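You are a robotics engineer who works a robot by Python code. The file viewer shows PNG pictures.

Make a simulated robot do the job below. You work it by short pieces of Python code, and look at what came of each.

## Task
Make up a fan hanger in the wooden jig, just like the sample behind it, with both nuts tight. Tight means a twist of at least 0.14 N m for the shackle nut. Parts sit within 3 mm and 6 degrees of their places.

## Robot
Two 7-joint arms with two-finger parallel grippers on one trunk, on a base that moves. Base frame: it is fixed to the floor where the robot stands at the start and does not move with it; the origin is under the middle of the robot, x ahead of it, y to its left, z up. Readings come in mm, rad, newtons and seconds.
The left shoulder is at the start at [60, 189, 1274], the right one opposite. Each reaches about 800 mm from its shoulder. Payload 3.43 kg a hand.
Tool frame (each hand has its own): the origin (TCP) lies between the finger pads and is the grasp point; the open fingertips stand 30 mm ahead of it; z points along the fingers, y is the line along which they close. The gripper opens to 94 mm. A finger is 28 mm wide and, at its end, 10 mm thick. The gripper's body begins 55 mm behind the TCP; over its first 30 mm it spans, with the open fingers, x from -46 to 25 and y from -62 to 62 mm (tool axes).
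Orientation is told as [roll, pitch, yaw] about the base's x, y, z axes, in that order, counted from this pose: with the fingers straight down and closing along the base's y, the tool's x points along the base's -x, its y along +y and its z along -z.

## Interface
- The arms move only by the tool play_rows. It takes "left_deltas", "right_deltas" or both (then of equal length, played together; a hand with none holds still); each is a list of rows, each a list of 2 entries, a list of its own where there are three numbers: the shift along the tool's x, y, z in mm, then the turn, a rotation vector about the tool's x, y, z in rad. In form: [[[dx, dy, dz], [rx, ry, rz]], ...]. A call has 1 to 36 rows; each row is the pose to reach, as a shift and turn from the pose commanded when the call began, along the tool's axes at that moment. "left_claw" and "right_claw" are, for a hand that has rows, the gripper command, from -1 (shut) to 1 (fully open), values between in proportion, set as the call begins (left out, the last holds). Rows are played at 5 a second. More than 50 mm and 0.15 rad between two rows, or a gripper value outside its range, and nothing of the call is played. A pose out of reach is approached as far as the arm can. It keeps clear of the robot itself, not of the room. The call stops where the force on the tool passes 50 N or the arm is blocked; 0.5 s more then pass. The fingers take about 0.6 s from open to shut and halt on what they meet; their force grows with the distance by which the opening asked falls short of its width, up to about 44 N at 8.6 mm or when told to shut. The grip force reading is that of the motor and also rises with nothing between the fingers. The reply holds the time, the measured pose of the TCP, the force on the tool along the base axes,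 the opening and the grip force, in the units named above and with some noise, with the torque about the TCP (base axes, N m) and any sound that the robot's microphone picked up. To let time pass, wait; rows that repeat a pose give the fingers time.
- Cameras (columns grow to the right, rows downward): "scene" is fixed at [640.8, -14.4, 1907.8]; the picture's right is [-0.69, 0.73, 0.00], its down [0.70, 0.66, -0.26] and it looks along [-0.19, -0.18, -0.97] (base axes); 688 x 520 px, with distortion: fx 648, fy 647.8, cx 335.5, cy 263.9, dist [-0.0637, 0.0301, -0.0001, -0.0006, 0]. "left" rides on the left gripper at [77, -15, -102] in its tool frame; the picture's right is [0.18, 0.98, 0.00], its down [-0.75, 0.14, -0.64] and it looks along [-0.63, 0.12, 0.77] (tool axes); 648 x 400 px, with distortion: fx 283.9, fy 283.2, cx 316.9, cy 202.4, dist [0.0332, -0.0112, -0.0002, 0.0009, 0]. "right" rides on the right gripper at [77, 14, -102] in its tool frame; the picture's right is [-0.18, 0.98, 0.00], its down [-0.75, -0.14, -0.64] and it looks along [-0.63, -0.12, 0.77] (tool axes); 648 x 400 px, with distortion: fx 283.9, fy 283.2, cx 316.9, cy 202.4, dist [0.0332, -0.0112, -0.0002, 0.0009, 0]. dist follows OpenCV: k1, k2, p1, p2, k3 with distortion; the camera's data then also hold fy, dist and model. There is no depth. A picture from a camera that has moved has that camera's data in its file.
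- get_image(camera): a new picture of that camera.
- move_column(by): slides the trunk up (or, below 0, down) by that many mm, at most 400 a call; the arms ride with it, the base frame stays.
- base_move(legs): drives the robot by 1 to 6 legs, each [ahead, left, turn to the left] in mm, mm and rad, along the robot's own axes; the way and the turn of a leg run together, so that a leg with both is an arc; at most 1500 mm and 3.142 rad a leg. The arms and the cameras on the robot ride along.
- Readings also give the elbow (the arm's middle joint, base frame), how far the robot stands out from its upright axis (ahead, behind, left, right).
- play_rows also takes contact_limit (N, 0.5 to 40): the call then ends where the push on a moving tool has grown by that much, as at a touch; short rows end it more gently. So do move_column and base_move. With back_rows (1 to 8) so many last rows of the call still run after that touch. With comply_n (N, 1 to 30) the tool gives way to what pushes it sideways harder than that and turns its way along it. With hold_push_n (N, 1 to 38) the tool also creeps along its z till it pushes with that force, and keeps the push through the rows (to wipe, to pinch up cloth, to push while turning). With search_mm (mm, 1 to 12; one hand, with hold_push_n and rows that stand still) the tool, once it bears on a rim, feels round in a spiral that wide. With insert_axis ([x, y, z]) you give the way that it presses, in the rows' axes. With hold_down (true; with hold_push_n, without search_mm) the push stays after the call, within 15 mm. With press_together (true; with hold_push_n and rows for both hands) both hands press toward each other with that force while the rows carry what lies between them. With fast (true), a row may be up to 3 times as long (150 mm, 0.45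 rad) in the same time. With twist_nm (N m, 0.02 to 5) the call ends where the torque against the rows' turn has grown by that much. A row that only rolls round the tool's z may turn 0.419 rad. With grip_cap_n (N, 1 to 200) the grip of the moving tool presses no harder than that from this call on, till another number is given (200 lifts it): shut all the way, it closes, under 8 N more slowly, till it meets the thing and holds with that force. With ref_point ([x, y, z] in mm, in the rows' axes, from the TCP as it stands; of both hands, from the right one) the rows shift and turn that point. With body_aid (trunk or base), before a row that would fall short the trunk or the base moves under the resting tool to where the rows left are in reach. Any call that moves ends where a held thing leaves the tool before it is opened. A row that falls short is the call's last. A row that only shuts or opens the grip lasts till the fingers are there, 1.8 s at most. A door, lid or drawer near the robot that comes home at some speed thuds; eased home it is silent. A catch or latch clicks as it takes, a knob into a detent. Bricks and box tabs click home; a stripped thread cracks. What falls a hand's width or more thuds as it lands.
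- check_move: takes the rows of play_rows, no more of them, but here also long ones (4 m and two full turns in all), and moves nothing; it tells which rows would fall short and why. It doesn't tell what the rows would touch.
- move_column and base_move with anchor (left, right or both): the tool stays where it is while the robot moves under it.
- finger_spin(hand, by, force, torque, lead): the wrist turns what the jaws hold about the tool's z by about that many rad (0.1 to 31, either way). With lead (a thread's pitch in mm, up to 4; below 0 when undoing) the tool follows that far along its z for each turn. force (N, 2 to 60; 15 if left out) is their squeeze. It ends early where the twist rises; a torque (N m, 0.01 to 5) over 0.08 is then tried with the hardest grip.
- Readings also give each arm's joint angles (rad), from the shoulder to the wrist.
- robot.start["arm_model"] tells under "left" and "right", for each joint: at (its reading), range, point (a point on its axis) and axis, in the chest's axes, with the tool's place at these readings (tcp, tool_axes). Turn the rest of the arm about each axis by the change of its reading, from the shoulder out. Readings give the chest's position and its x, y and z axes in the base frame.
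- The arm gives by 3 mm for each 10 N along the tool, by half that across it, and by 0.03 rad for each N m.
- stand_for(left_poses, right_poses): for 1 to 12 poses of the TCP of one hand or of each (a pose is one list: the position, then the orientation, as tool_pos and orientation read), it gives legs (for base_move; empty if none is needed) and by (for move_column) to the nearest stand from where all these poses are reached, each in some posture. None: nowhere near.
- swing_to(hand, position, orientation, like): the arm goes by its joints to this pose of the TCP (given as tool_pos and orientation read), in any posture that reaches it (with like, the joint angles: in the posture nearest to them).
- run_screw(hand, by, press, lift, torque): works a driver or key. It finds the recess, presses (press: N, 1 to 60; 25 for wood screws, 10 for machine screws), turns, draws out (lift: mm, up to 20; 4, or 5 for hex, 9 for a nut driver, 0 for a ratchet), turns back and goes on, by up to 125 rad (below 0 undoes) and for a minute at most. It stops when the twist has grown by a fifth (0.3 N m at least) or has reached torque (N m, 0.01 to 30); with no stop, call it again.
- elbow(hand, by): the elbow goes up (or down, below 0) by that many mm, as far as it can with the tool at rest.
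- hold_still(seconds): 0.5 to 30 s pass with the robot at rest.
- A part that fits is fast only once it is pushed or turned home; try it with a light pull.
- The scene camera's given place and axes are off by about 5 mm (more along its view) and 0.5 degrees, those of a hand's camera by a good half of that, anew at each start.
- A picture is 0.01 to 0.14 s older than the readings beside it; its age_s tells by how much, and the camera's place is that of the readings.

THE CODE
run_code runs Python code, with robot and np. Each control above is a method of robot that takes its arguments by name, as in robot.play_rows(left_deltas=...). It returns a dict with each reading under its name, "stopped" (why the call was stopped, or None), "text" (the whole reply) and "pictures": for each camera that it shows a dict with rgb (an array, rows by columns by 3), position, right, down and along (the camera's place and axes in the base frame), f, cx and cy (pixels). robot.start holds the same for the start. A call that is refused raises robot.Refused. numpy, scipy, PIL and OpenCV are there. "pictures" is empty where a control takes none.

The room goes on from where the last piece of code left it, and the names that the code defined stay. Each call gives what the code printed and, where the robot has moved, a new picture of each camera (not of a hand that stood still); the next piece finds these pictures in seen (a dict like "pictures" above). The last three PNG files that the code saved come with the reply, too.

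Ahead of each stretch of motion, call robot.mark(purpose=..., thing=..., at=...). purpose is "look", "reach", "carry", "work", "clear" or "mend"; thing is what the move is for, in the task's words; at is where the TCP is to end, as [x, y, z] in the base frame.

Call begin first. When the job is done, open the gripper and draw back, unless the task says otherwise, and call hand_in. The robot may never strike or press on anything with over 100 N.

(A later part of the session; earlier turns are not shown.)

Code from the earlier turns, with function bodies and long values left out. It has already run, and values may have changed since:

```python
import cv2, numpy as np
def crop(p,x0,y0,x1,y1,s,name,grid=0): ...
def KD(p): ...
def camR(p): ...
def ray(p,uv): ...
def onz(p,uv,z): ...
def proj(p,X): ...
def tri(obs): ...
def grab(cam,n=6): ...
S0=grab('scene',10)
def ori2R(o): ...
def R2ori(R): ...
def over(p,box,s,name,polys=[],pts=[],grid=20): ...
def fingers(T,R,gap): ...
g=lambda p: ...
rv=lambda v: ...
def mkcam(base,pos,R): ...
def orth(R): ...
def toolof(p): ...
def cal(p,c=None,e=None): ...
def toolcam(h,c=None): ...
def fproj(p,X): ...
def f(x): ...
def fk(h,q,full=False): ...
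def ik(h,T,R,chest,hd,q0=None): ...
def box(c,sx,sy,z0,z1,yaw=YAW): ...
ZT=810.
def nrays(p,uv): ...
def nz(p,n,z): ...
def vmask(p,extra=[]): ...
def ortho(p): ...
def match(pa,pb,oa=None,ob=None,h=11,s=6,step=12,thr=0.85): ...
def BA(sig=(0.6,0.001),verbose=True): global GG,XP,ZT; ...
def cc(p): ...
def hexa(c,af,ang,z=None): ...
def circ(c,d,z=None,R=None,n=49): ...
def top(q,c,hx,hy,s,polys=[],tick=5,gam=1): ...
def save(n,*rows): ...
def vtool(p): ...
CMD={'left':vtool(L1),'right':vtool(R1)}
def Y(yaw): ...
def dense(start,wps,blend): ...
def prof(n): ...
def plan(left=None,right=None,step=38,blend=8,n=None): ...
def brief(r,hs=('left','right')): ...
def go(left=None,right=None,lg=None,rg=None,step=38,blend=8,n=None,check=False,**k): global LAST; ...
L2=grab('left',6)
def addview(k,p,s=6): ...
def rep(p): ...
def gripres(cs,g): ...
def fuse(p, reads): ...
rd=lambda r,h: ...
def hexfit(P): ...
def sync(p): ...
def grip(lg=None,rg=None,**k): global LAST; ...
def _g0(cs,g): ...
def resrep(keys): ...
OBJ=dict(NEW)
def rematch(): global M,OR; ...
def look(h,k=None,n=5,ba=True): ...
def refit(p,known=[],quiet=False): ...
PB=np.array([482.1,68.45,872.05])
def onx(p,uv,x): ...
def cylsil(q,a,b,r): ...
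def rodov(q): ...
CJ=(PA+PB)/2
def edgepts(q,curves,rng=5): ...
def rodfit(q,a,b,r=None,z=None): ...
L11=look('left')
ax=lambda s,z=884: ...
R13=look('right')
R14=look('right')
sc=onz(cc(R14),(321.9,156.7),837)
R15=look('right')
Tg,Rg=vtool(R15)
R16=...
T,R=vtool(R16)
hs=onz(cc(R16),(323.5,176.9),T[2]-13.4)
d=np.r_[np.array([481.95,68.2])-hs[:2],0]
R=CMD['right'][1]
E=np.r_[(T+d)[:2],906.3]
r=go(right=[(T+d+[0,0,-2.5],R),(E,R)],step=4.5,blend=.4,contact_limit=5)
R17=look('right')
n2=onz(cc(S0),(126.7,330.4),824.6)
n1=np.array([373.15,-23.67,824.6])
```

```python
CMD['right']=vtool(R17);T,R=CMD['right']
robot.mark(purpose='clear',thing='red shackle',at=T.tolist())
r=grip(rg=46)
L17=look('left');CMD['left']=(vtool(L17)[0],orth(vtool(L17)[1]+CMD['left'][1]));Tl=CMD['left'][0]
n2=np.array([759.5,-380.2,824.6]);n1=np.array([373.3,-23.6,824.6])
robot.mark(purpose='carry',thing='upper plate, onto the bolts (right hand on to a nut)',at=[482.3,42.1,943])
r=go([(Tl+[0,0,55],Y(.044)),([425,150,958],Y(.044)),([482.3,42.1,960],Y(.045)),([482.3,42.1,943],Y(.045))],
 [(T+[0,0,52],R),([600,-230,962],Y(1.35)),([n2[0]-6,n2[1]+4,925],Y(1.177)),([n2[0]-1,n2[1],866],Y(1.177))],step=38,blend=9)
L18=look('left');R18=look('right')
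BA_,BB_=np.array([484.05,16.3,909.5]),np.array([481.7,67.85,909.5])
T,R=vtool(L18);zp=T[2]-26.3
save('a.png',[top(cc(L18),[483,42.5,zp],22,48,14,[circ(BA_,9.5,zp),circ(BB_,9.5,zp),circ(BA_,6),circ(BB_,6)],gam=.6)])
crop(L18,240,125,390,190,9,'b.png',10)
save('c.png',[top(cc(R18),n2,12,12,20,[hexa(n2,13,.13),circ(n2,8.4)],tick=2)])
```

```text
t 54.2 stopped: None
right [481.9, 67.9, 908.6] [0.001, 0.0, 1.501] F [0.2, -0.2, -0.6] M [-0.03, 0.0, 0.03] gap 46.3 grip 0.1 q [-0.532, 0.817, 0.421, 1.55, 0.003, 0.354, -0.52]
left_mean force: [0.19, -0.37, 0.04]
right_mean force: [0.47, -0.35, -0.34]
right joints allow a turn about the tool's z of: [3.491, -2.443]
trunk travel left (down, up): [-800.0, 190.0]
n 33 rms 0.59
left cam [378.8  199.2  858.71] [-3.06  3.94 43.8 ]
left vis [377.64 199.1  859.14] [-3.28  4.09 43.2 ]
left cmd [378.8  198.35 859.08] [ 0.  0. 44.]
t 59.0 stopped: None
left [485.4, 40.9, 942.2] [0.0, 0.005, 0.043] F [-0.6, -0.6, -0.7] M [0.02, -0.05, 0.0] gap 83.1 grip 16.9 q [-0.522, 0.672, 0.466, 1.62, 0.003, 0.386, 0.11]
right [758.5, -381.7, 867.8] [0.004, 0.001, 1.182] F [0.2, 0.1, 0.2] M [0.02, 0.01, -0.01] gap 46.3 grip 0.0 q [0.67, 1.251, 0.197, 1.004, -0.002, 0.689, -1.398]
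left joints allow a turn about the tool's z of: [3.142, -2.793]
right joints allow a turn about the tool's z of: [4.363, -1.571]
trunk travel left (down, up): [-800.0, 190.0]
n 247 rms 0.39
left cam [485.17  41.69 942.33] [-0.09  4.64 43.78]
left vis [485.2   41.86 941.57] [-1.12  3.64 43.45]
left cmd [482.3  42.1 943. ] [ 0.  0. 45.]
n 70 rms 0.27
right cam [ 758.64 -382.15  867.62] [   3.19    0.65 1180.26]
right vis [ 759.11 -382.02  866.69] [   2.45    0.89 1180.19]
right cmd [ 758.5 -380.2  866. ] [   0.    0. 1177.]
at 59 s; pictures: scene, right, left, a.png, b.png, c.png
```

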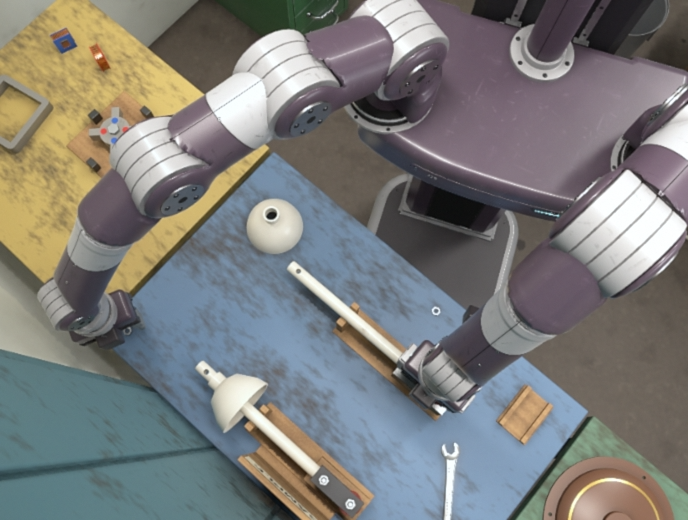

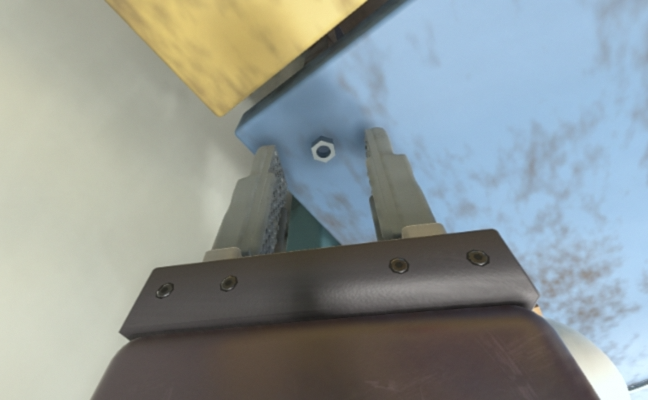

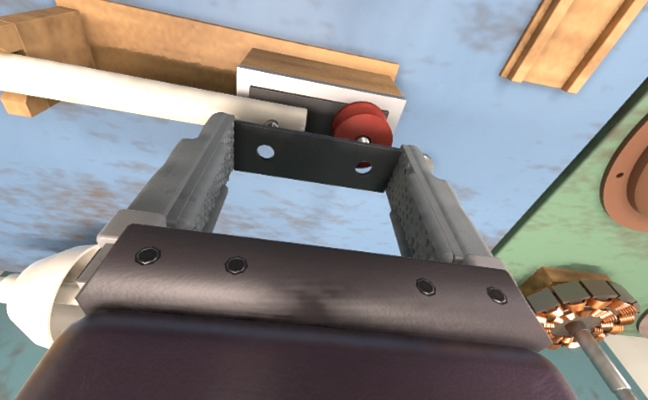

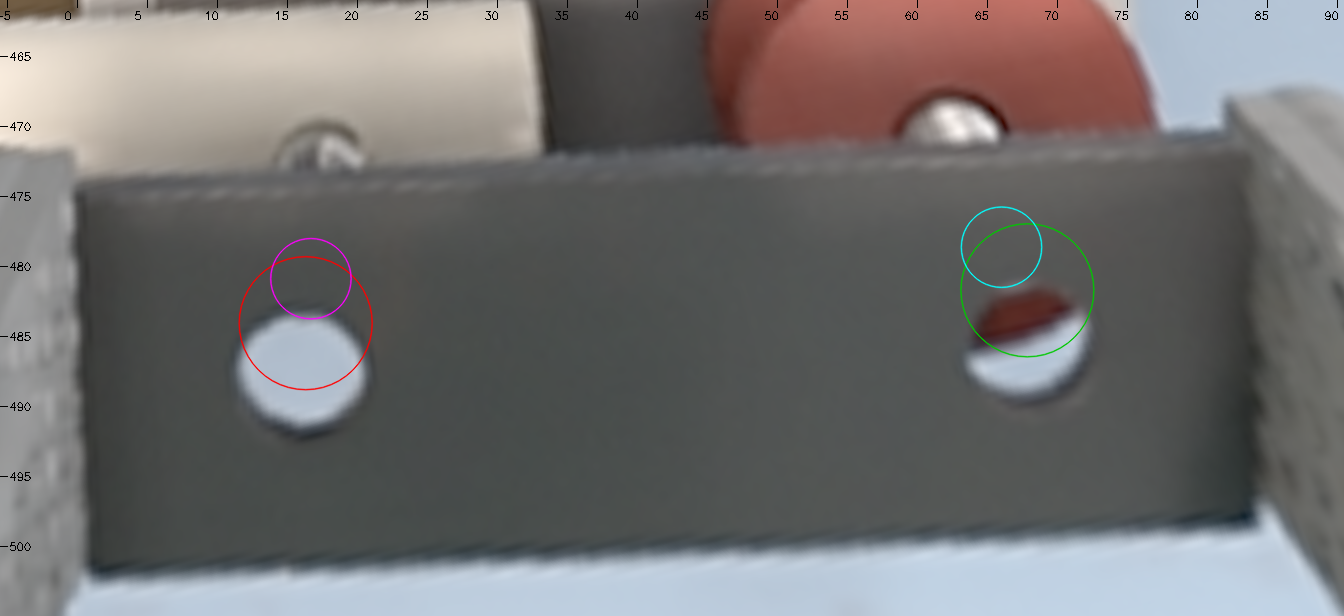

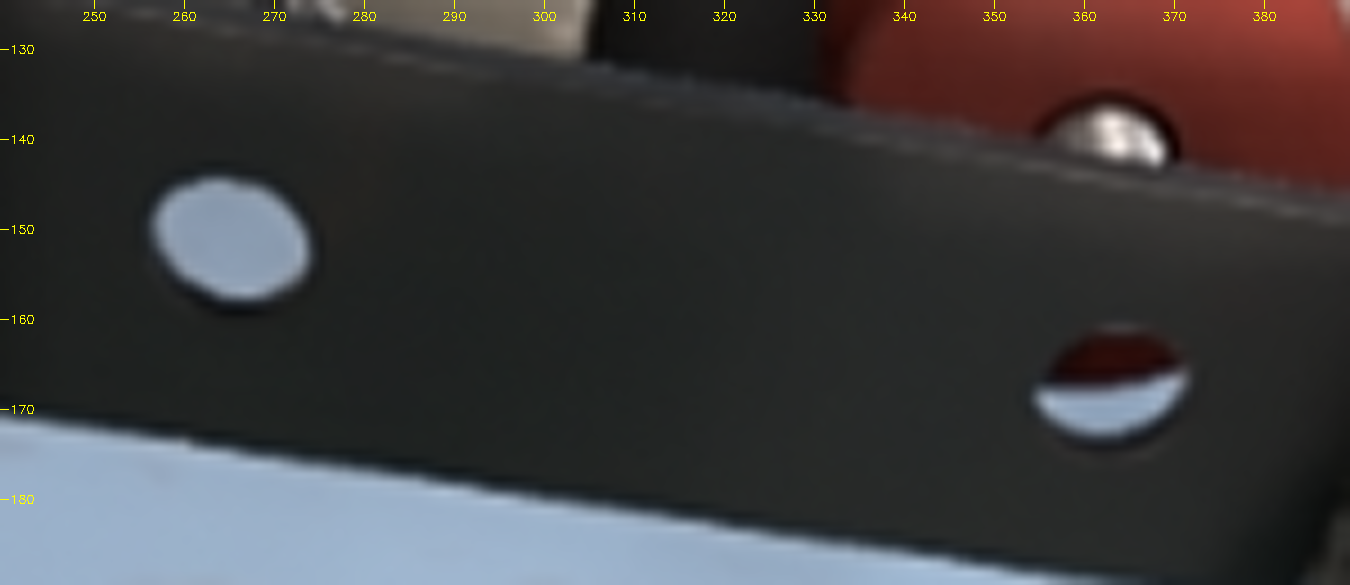

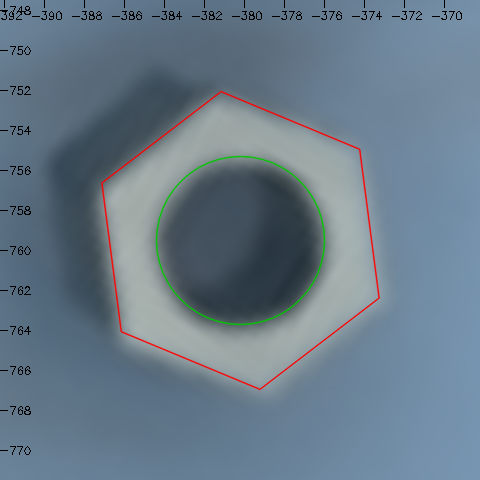

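```python
CMD['left']=vtool(L18);T,R=CMD['left'];CMD['right']=vtool(R18);Rr=CMD['right'][1]
d=np.array([-3.4,.15,0]);E=np.r_[(T+d)[:2],925.4]
robot.mark(purpose='carry',thing='upper plate, down the bolts (right hand round a nut)',at=E.tolist())
r=go([(T+d+[0,0,-1.5],R),(E,R)],[([759.3,-380.2,859],Rr),([759.3,-380.2,850.6],Rr)],rg=25,step=3,blend=.4,contact_limit=5)
L19=look('left');R19=look('right')
crop(L19,210,90,430,220,5,'a.png',10)
```

```text
t 61.1 stopped: None
left [479.0, 41.5, 927.2] [0.0, 0.003, 0.043] F [0.5, -0.1, -0.4] M [-0.01, -0.03, 0.01] gap 83.1 grip 17.1 q [-0.522, 0.698, 0.485, 1.614, 0.003, 0.346, 0.112]
right [759.2, -379.1, 851.1] [-0.003, 0.004, 1.18] F [0.0, 0.9, -0.5] M [-0.01, -0.04, 0.0] gap 25.4 grip 0.0 q [0.661, 1.293, 0.199, 0.974, -0.007, 0.67, -1.386]
left joints allow a turn about the tool's z of: [3.142, -2.793]
right joints allow a turn about the tool's z of: [4.363, -1.571]
trunk travel left (down, up): [-800.0, 190.0]
n 177 rms 0.4
left cam [479.59  42.2  927.71] [-0.22  1.97 44.  ]
left vis [480.23  42.11 926.59] [-1.58  1.73 42.87]
left cmd [481.8   42.01 925.4 ] [-1.12  3.64 43.45]
n 67 rms 0.27
right cam [ 759.08 -379.25  850.33] [  -4.08    3.41 1179.61]
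right vis [ 759.51 -378.6   850.36] [  -4.21    3.12 1179.54]
right cmd [ 759.3 -380.2  850.6] [   2.45    0.89 1180.19]
at 61 s; pictures: scene, right, left, a.png
```

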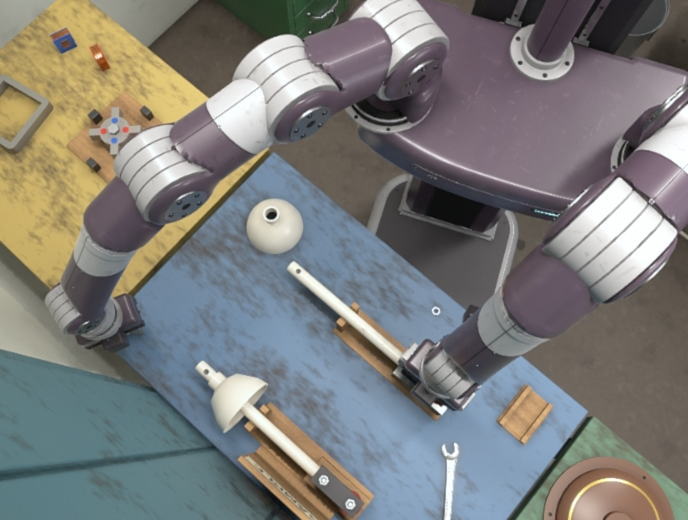

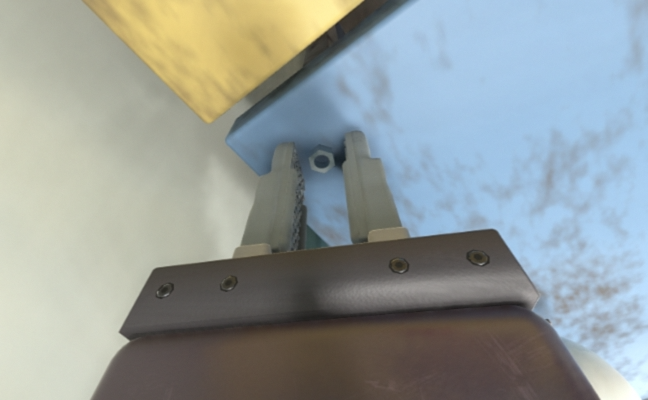

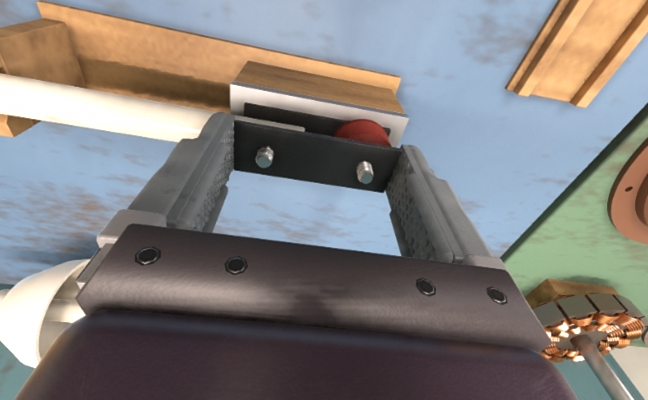

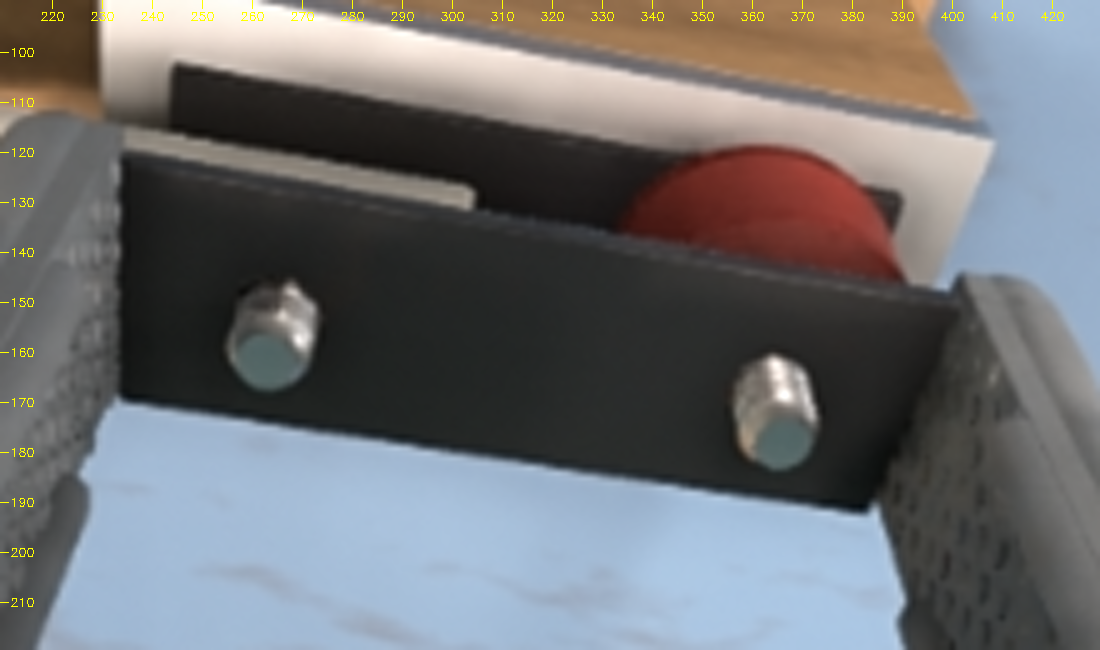

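```python
CMD['left']=vtool(L19);T,R=CMD['left'];CMD['right']=vtool(R19);Tr,Rr=CMD['right']
robot.mark(purpose='clear',thing='upper plate (right hand centres on a nut)',at=(T+[.5,0,-1]).tolist())
r=go([(T+[.5,0,-1],R)],[(Tr+[0,-1.1,0],Rr)],lg=94,n=1)
L20=look('left');R20=look('right')
crop(L20,210,90,430,220,6,'a.png',10)
Tr,Rr=vtool(R20);print('nut in tool',Rr.T@(n2+[.15,0,-3]-Tr))
```

```text
t 62.0 stopped: None
left [481.0, 41.9, 926.1] [0.0, 0.005, 0.043] F [0.1, 0.0, -0.1] M [0.01, 0.02, -0.01] gap 94.0 grip 0.0 q [-0.522, 0.703, 0.483, 1.609, 0.003, 0.347, 0.112]
right [757.7, -379.6, 851.9] [-0.003, 0.004, 1.18] F [0.3, 0.7, 0.3] M [0.0, 0.03, -0.01] gap 25.4 grip 0.1 q [0.663, 1.293, 0.199, 0.976, -0.007, 0.668, -1.388]
left joints allow a turn about the tool's z of: [3.142, -2.793]
right joints allow a turn about the tool's z of: [4.363, -1.571]
trunk travel left (down, up): [-800.0, 190.0]
n 173 rms 0.42
left cam [480.69  42.72 926.44] [-0.1   4.52 43.52]
left vis [480.84  42.43 925.81] [-0.83  3.69 42.99]
left cmd [480.73  42.11 925.59] [-1.58  1.73 42.87]
n 65 rms 0.3
right cam [ 758.06 -379.49  850.76] [  -3.17    4.17 1179.6 ]
right vis [ 759.21 -379.14  850.4 ] [  -4.12    3.98 1179.85]
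right cmd [ 759.51 -379.7   850.36] [  -4.21    3.12 1179.54]
nut in tool [ 0.7  -0.69 28.8 ]
at 62 s; pictures: scene, left, a.png
```

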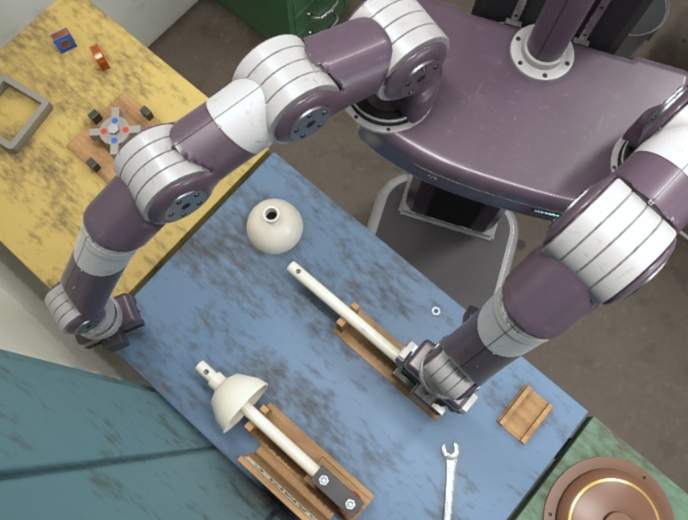

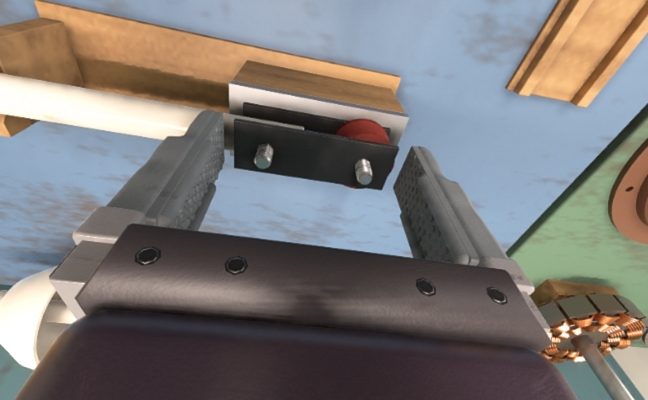

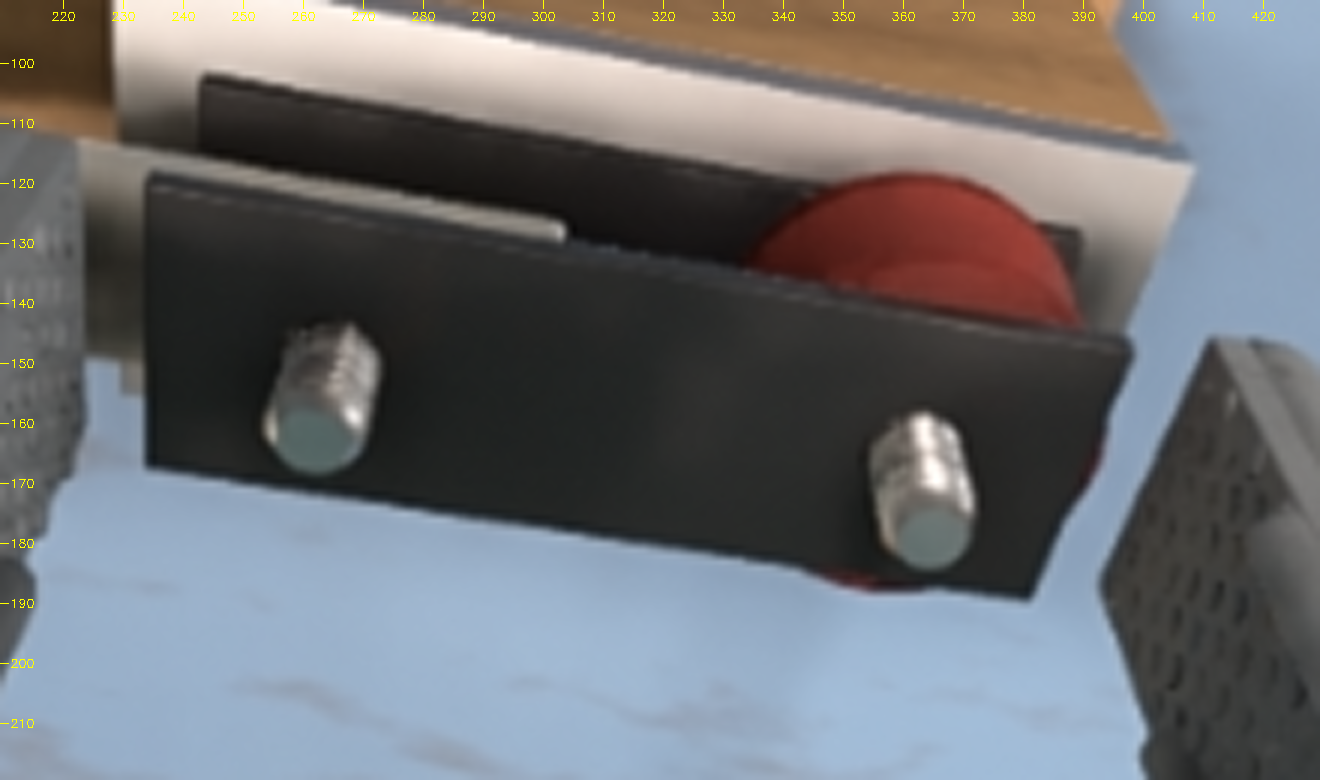

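```python
BA_=onz(cc(L20),(262.2,162.8),909.5);BB_=onz(cc(L20),(364.7,179.4),909.5);print(BA_,BB_)
CMD['left']=vtool(L20);T,R=CMD['left'];CMD['right']=vtool(R20);Tr,Rr=CMD['right']
OBJ['plate']=box(CJ,32,88,874,900)
robot.mark(purpose='reach',thing='the two nuts',at=[n1[0],n1[1],866])
r=go([(T+[0,0,30],R),([420,5,950],Y(0)),([n1[0],n1[1],915],Y(-.01)),([n1[0],n1[1],866],Y(-.01))],[(Tr+[0,-.6,0],Rr)],rg=0,grip_cap_n=20,step=34,blend=7)
L21=look('left');R21=look('right')
for p,c in((L21,n1),(R21,n2)):
    T,R=vtool(p);print(R.T@(c-T))
Tn=vtool(R21)[0]+vtool(R21)[1]@[0,0,25.8]
save('c.png',[top(cc(L21),n1,12,12,20,[hexa(n1,13,-.01),circ(n1,8.4)],tick=2),top(cc(R21),n2,12,12,20,[hexa(Tn,13,.13,824.6),circ(Tn,8.4,824.6)],tick=2)])
```

```text
[483.74  16.58 909.5 ] [481.79  68.29 909.5 ]
t 64.1 stopped: None
left [372.5, -24.5, 866.1] [0.001, -0.002, -0.008] F [0.3, 1.3, -0.6] M [-0.01, -0.04, 0.02] gap 94.0 grip 0.1 q [-0.778, 0.628, 0.81, 1.689, -0.112, 0.012, 0.429]
right [759.2, -380.6, 852.1] [0.002, 0.004, 1.18] F [0.1, 0.9, 0.5] M [0.01, -0.04, 0.04] gap 12.5 grip 17.0 q [0.665, 1.302, 0.192, 0.963, -0.007, 0.684, -1.389]
left joints allow a turn about the tool's z of: [6.109, -5.411]
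right joints allow a turn about the tool's z of: [4.363, -1.571]
trunk travel left (down, up): [-800.0, 190.0]
n 109 rms 0.35
left cam [372.09 -23.84 866.04] [ 1.37 -1.35 -8.18]
left vis [372.91 -24.61 864.85] [ 0.94 -1.02 -9.11]
left cmd [373.3 -23.6 866. ] [  0.   0. -10.]
n 65 rms 0.27
right cam [ 758.88 -380.42  850.77] [   2.16    4.16 1179.83]
right vis [ 759.72 -380.01  850.44] [   1.34    3.88 1180.13]
right cmd [ 759.21 -379.74  850.4 ] [  -4.12    3.98 1179.85]
[-0.34  0.97 40.25]
[ 0.16  0.1  25.85]
at 64 s; pictures: scene, right, left, c.png
```

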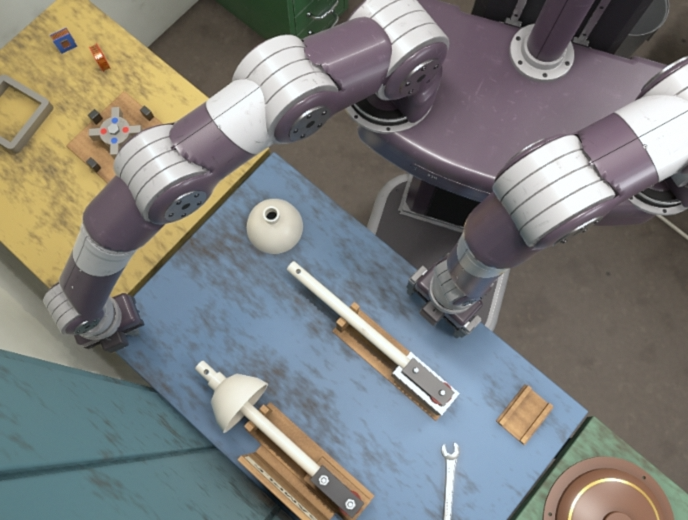

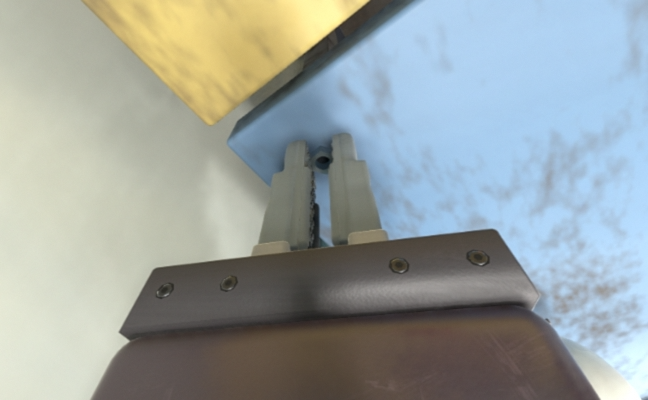

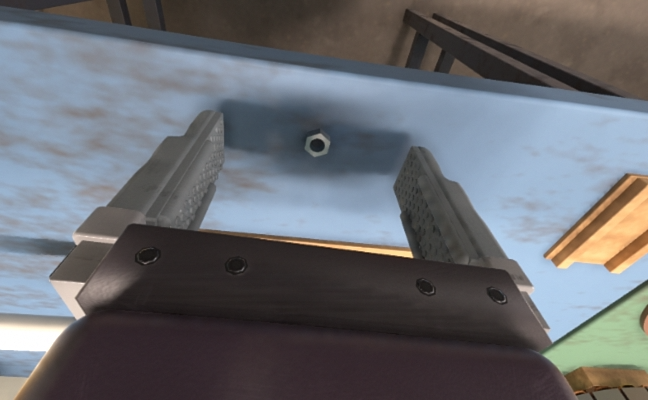

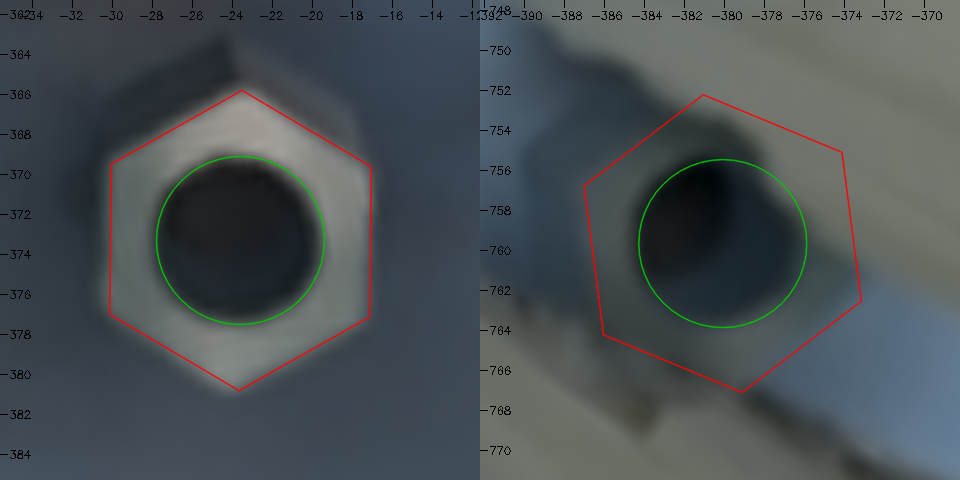

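```python
CMD['left']=vtool(L21);T,R=CMD['left']
robot.mark(purpose='reach',thing='shackle nut',at=[373.2,-23.9,850.5])
r=go([([373.1,-23.9,850.5],R)],lg=25,step=5)
L22=look('left');T,R=vtool(L22);o=R.T@(n1-T);print(o)
if abs(o[0])<.6 and abs(o[1])<2 and 24.5<o[2]<27:
    CMD['left']=(T,R);r=grip(lg=0,grip_cap_n=20)
    L23=look('left');Tg,Rg=vtool(L23);print(Rg.T@(n1-Tg))
    Tn=Tg+Rg@[0,0,25.8]
    save('c.png',[top(cc(L23),n1,12,12,20,[hexa(Tn,13,-.01,824.6),circ(Tn,8.4,824.6)],tick=2,gam=.7)])
```

```text
t 65.3 stopped: None
left [373.5, -22.9, 850.8] [0.001, -0.002, -0.008] F [-0.2, -0.4, 0.1] M [-0.01, 0.01, -0.03] gap 70.2 grip 0.1 q [-0.773, 0.634, 0.888, 1.607, -0.113, 0.012, 0.428]
left joints allow a turn about the tool's z of: [6.109, -5.411]
trunk travel left (down, up): [-800.0, 190.0]
n 260 rms 0.42
left cam [372.87 -22.77 851.41] [ 1.47 -1.25 -8.34]
left vis [372.31 -23.51 850.99] [ 0.29 -1.31 -9.71]
left cmd [373.1 -23.9 850.5] [ 0.94 -1.02 -9.11]
[-0.96 -0.08 26.39]
at 66 s; pictures: scene, left
```

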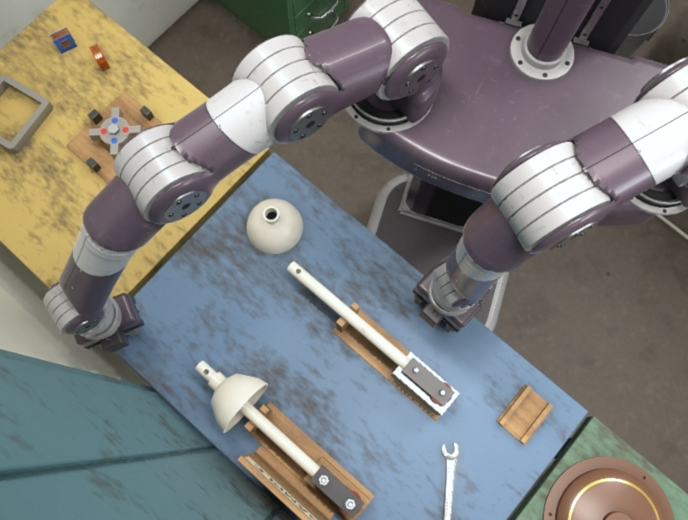

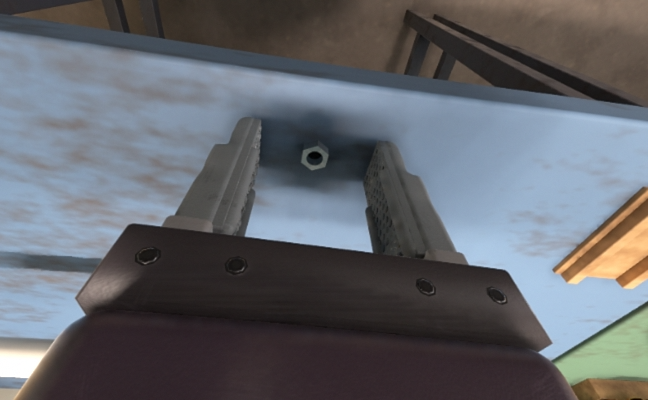

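```python
L22=look('left');T,R=vtool(L22);o=R.T@(n1-T);print(o)
save('b.png',[top(cc(L22),n1,12,12,20,[hexa(n1,13,-.01),circ(n1,8.4)],tick=2,gam=.7)])
CMD['left']=(T,R)
r=go([(T+R@[o[0]*.7,0,.4],R)],lg=0,n=1,grip_cap_n=20)
L23=look('left');Tg,Rg=vtool(L23);print(Rg.T@(n1-Tg))
Tn=Tg+Rg@[0,0,25.8]
save('c.png',[top(cc(L23),n1,12,12,20,[hexa(Tn,13,-.01,824.6),circ(Tn,8.4,824.6)],tick=2,gam=.7)])
```

```text
n 287 rms 0.4
left cam [372.96 -23.61 851.7 ] [ 0.87 -0.95 -8.45]
left vis [371.95 -23.93 850.59] [-0.43 -0.12 -8.59]
left cmd [373.1 -23.9 850.5] [ 0.94 -1.02 -9.11]
[-1.34  0.36 25.99]
t 69.5 stopped: None
left [374.6, -24.3, 851.4] [-0.001, -0.005, -0.008] F [-0.5, -0.6, 3.1] M [-0.06, 0.02, 0.02] gap 12.4 grip 21.4 q [-0.773, 0.658, 0.848, 1.632, -0.098, -0.003, 0.414]
left joints allow a turn about the tool's z of: [6.109, -5.411]
trunk travel left (down, up): [-800.0, 190.0]
n 314 rms 0.43
left cam [373.59 -23.9  851.8 ] [-0.71 -4.46 -6.88]
left vis [373.57 -23.98 850.72] [-2.35 -4.53 -7.77]
left cmd [372.89 -23.94 850.2 ] [-0.43 -0.12 -8.59]
[ 0.4   0.44 26.11]
at 70 s; pictures: scene, left, b.png, c.png
```

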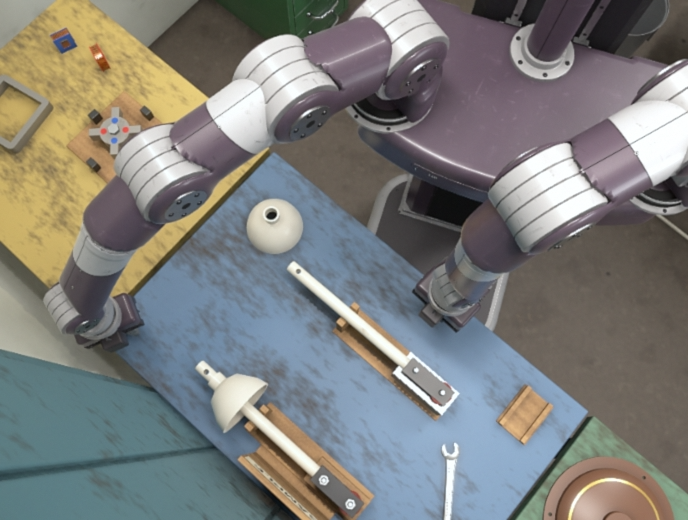

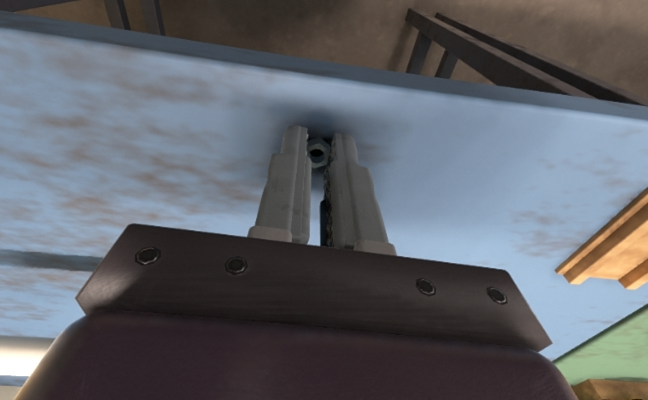

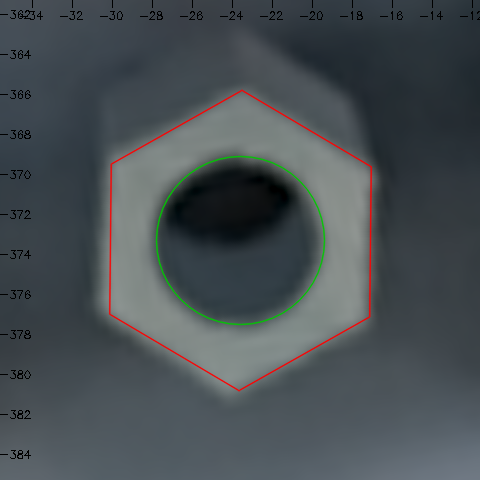

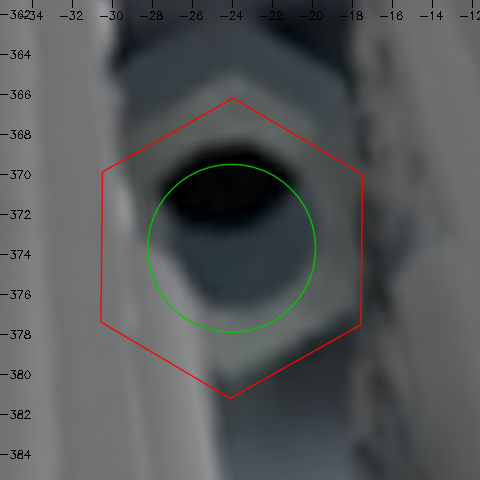

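```python
NUTL=Rg.T@(np.array([372.55,-24.05,818])-Tg);print(NUTL)
CMD['left']=(Tg+[0,0,-.6],orth(Rg+CMD['left'][1]))
del OBJ['nut1']
Re=rv([0,0,1.58])@Rg;E=BB_+[0,0,3]-Re@NUTL
robot.mark(purpose='carry',thing='shackle nut, onto its bolt',at=E.tolist())
r=go([(Tg+[3,3,50],rv([0,0,.12])@Rg),([430,30,955],rv([0,0,1.0])@Rg),(E+[0,0,14],Re),(E,Re)],step=40,blend=7)
L24=look('left');T,R=vtool(L24);print('nut bottom',T+R@NUTL,BB_)
Tn=T+R@(NUTL-[0,0,6.6])
save('a.png',[top(cc(L24),Tn,14,14,25,[hexa(Tn,13,1.57),circ(Tn,8.4),circ(BB_,6)],tick=2,gam=.7)])
crop(L24,250,10,390,190,6,'b.png',10)
```

```text
[ 1.17 -0.   32.71]
t 72.8 stopped: None
left [482.3, 68.8, 946.9] [-0.002, -0.011, 1.573] F [0.3, -0.6, -0.1] M [0.01, 0.01, 0.03] gap 12.3 grip 21.4 q [-0.459, 0.578, 0.606, 1.546, -0.028, 0.408, 1.607]
left joints allow a turn about the tool's z of: [4.538, -1.396]
trunk travel left (down, up): [-800.0, 190.0]
n 516 rms 0.36
left cam [482.35  69.85 947.02] [  -1.13  -12.14 1573.39]
left vis [482.75  69.06 946.73] [  -2.06  -12.62 1573.44]
left cmd [481.71  69.31 945.22] [  -2.35   -4.53 1572.23]
nut bottom [482.82  68.3  914.01] [481.79  68.29 909.5 ]
at 73 s; pictures: scene, left, a.png, b.png
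```

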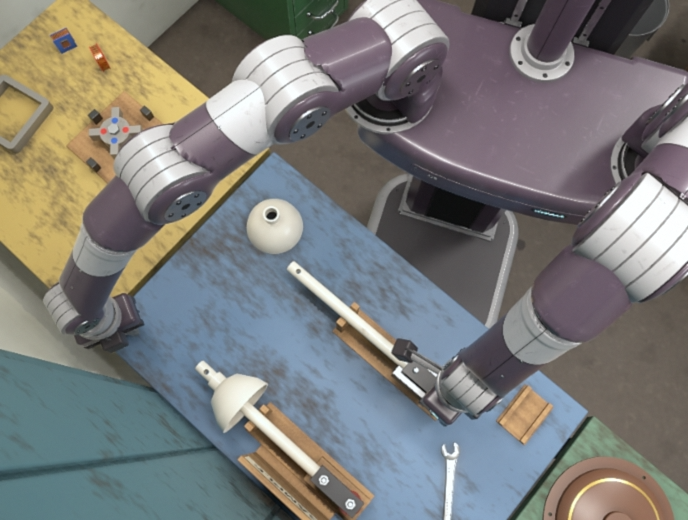

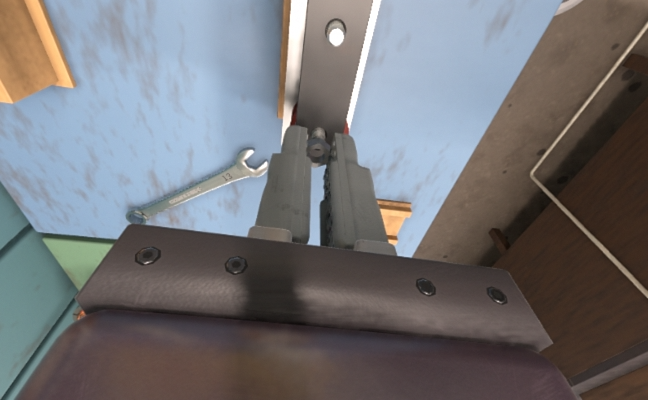

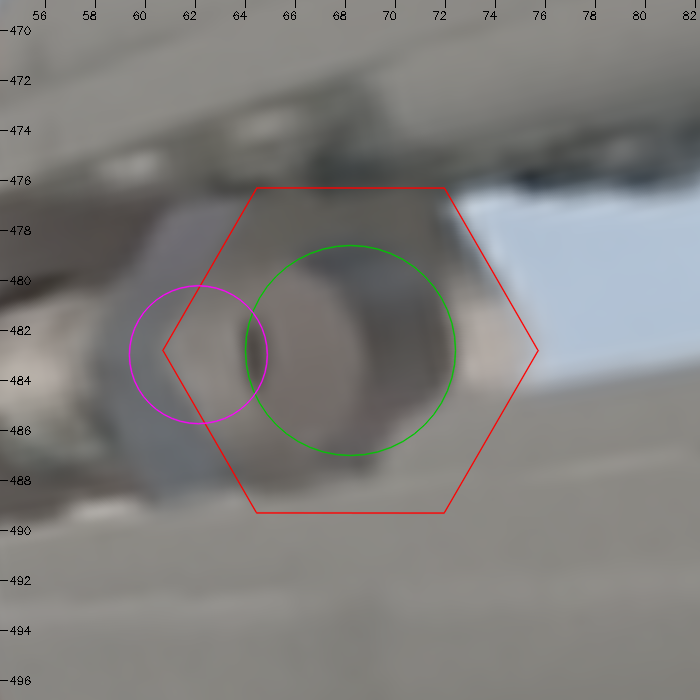

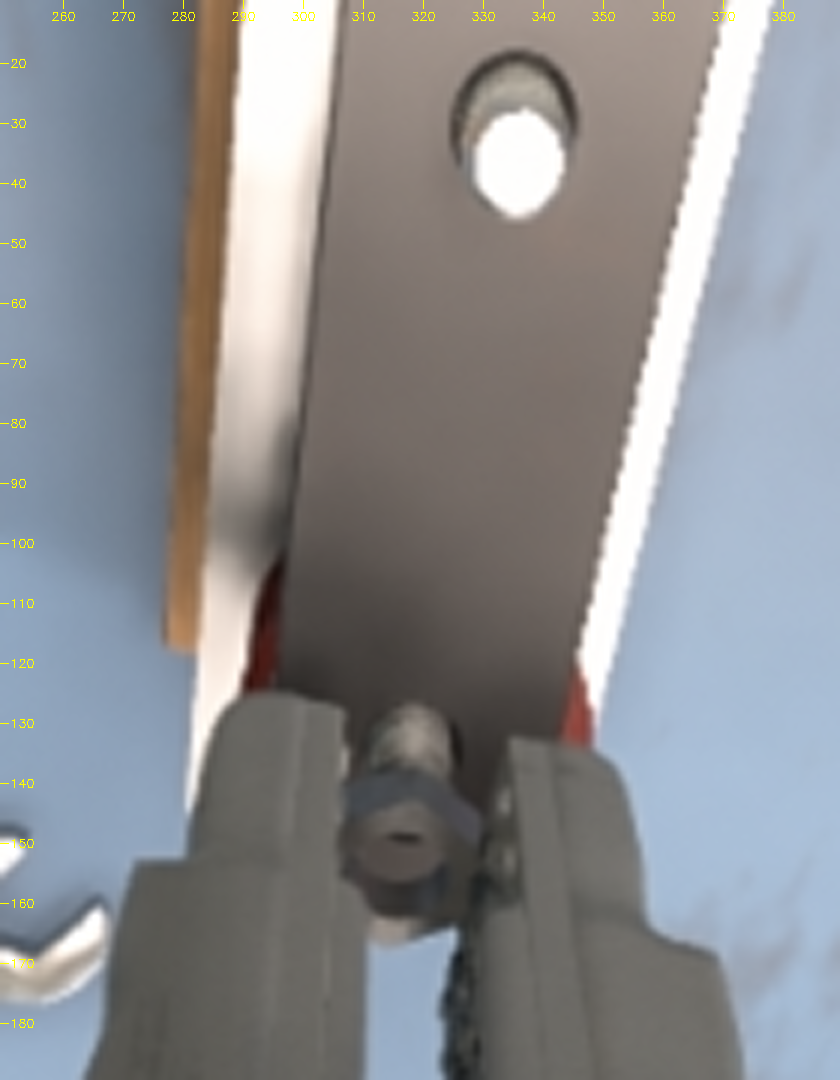

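```python
CMD['left']=(T,R);R2_=rv([.001,.008,0])@R
E=BB_+[.4,0,0]-R2_@NUTL
r=go([(E+[0,0,2.5],R2_),(E+[0,0,-3.5],R2_)],step=1.6,blend=.2,contact_limit=3)
L25=look('left');T,R=vtool(L25);print('nut bottom',T+R@NUTL,BB_)
save('b.png',[crop(p,290,110,345,175,10,'b.png',10) for p in(L24,L25)])
```

```text
t 74.3 stopped: None
left [482.8, 68.4, 938.3] [0.009, -0.009, 1.569] F [0.6, 0.5, 0.0] M [0.02, 0.02, 0.0] gap 12.3 grip 21.0 q [-0.457, 0.604, 0.607, 1.531, -0.021, 0.403, 1.599]
left joints allow a turn about the tool's z of: [4.538, -1.396]
trunk travel left (down, up): [-800.0, 190.0]
n 509 rms 0.38
left cam [482.5   69.37 938.87] [   7.55   -9.35 1571.07]
left vis [482.54  68.78 938.28] [   5.66   -9.83 1571.63]
left cmd [482.38  69.02 938.72] [   5.94  -13.64 1573.33]
nut bottom [482.36  67.93 905.56] [481.79  68.29 909.5 ]
at 74 s; pictures: scene, left, b.png
```

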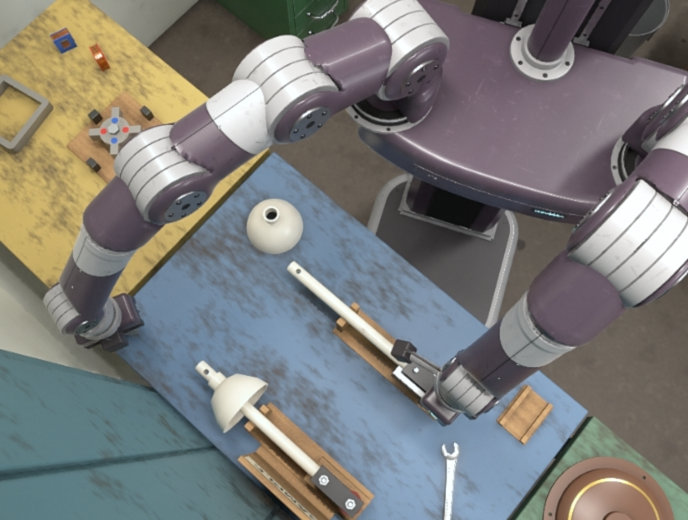

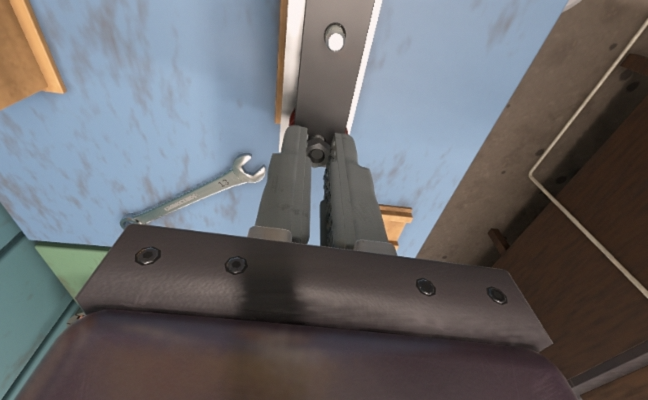

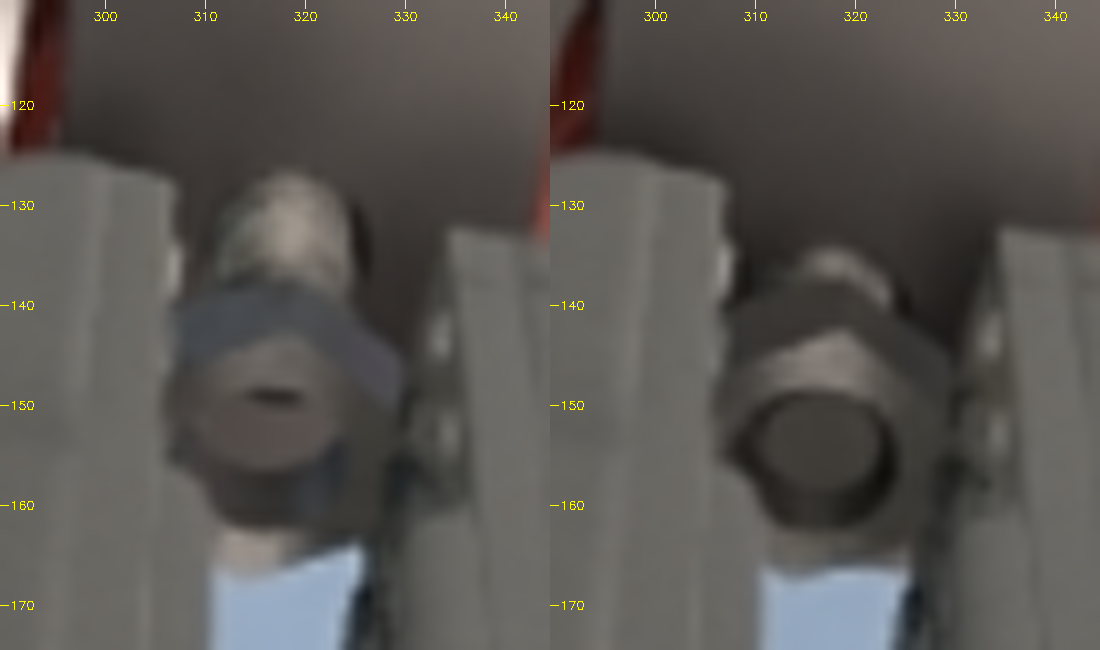

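```python
CMD['left']=(T,R);R2_=rv([0,0,1.58])@Rg;R2_=orth(R2_+Y(1.572))
E=T+R@NUTL-R2_@NUTL+[-.2,.1,0]
r=go([(E+[0,0,-7],R2_)],step=1.4,contact_limit=3)
L26=look('left');T,R=vtool(L26);print('nut bottom',T+R@NUTL,BB_)
save('b.png',[crop(p,290,110,345,175,10,'b.png',10) for p in(L25,L26)])
```

```text
t 75.8 stopped: stopped in row 5 (left hand): the force on the tool changed by as much as was asked; the commanded pose now lies on the row's line, as far along as the tool got
left [481.4, 67.9, 935.5] [0.004, -0.006, 1.571] F [0.7, 1.2, -0.1] M [0.07, -0.06, -0.02] gap 12.3 grip 21.4 q [-0.457, 0.609, 0.613, 1.527, -0.019, 0.393, 1.597]
left joints allow a turn about the tool's z of: [4.538, -1.396]
trunk travel left (down, up): [-798.0, 192.0]
stopped in row 5 (left hand): the force on the tool changed by as much as was asked; the commanded pose now lies on the row's line, as far along as the tool got
n 504 rms 0.37
left cam [481.28  68.65 935.28] [   3.52   -7.6  1571.72]
left vis [482.19  68.82 934.75] [   2.09   -8.54 1571.27]
left cmd [481.4  67.9 935.5] [   4.   -6. 1571.]
nut bottom [482.12  67.93 902.03] [481.79  68.29 909.5 ]
at 76 s; pictures: scene, left, b.png
```

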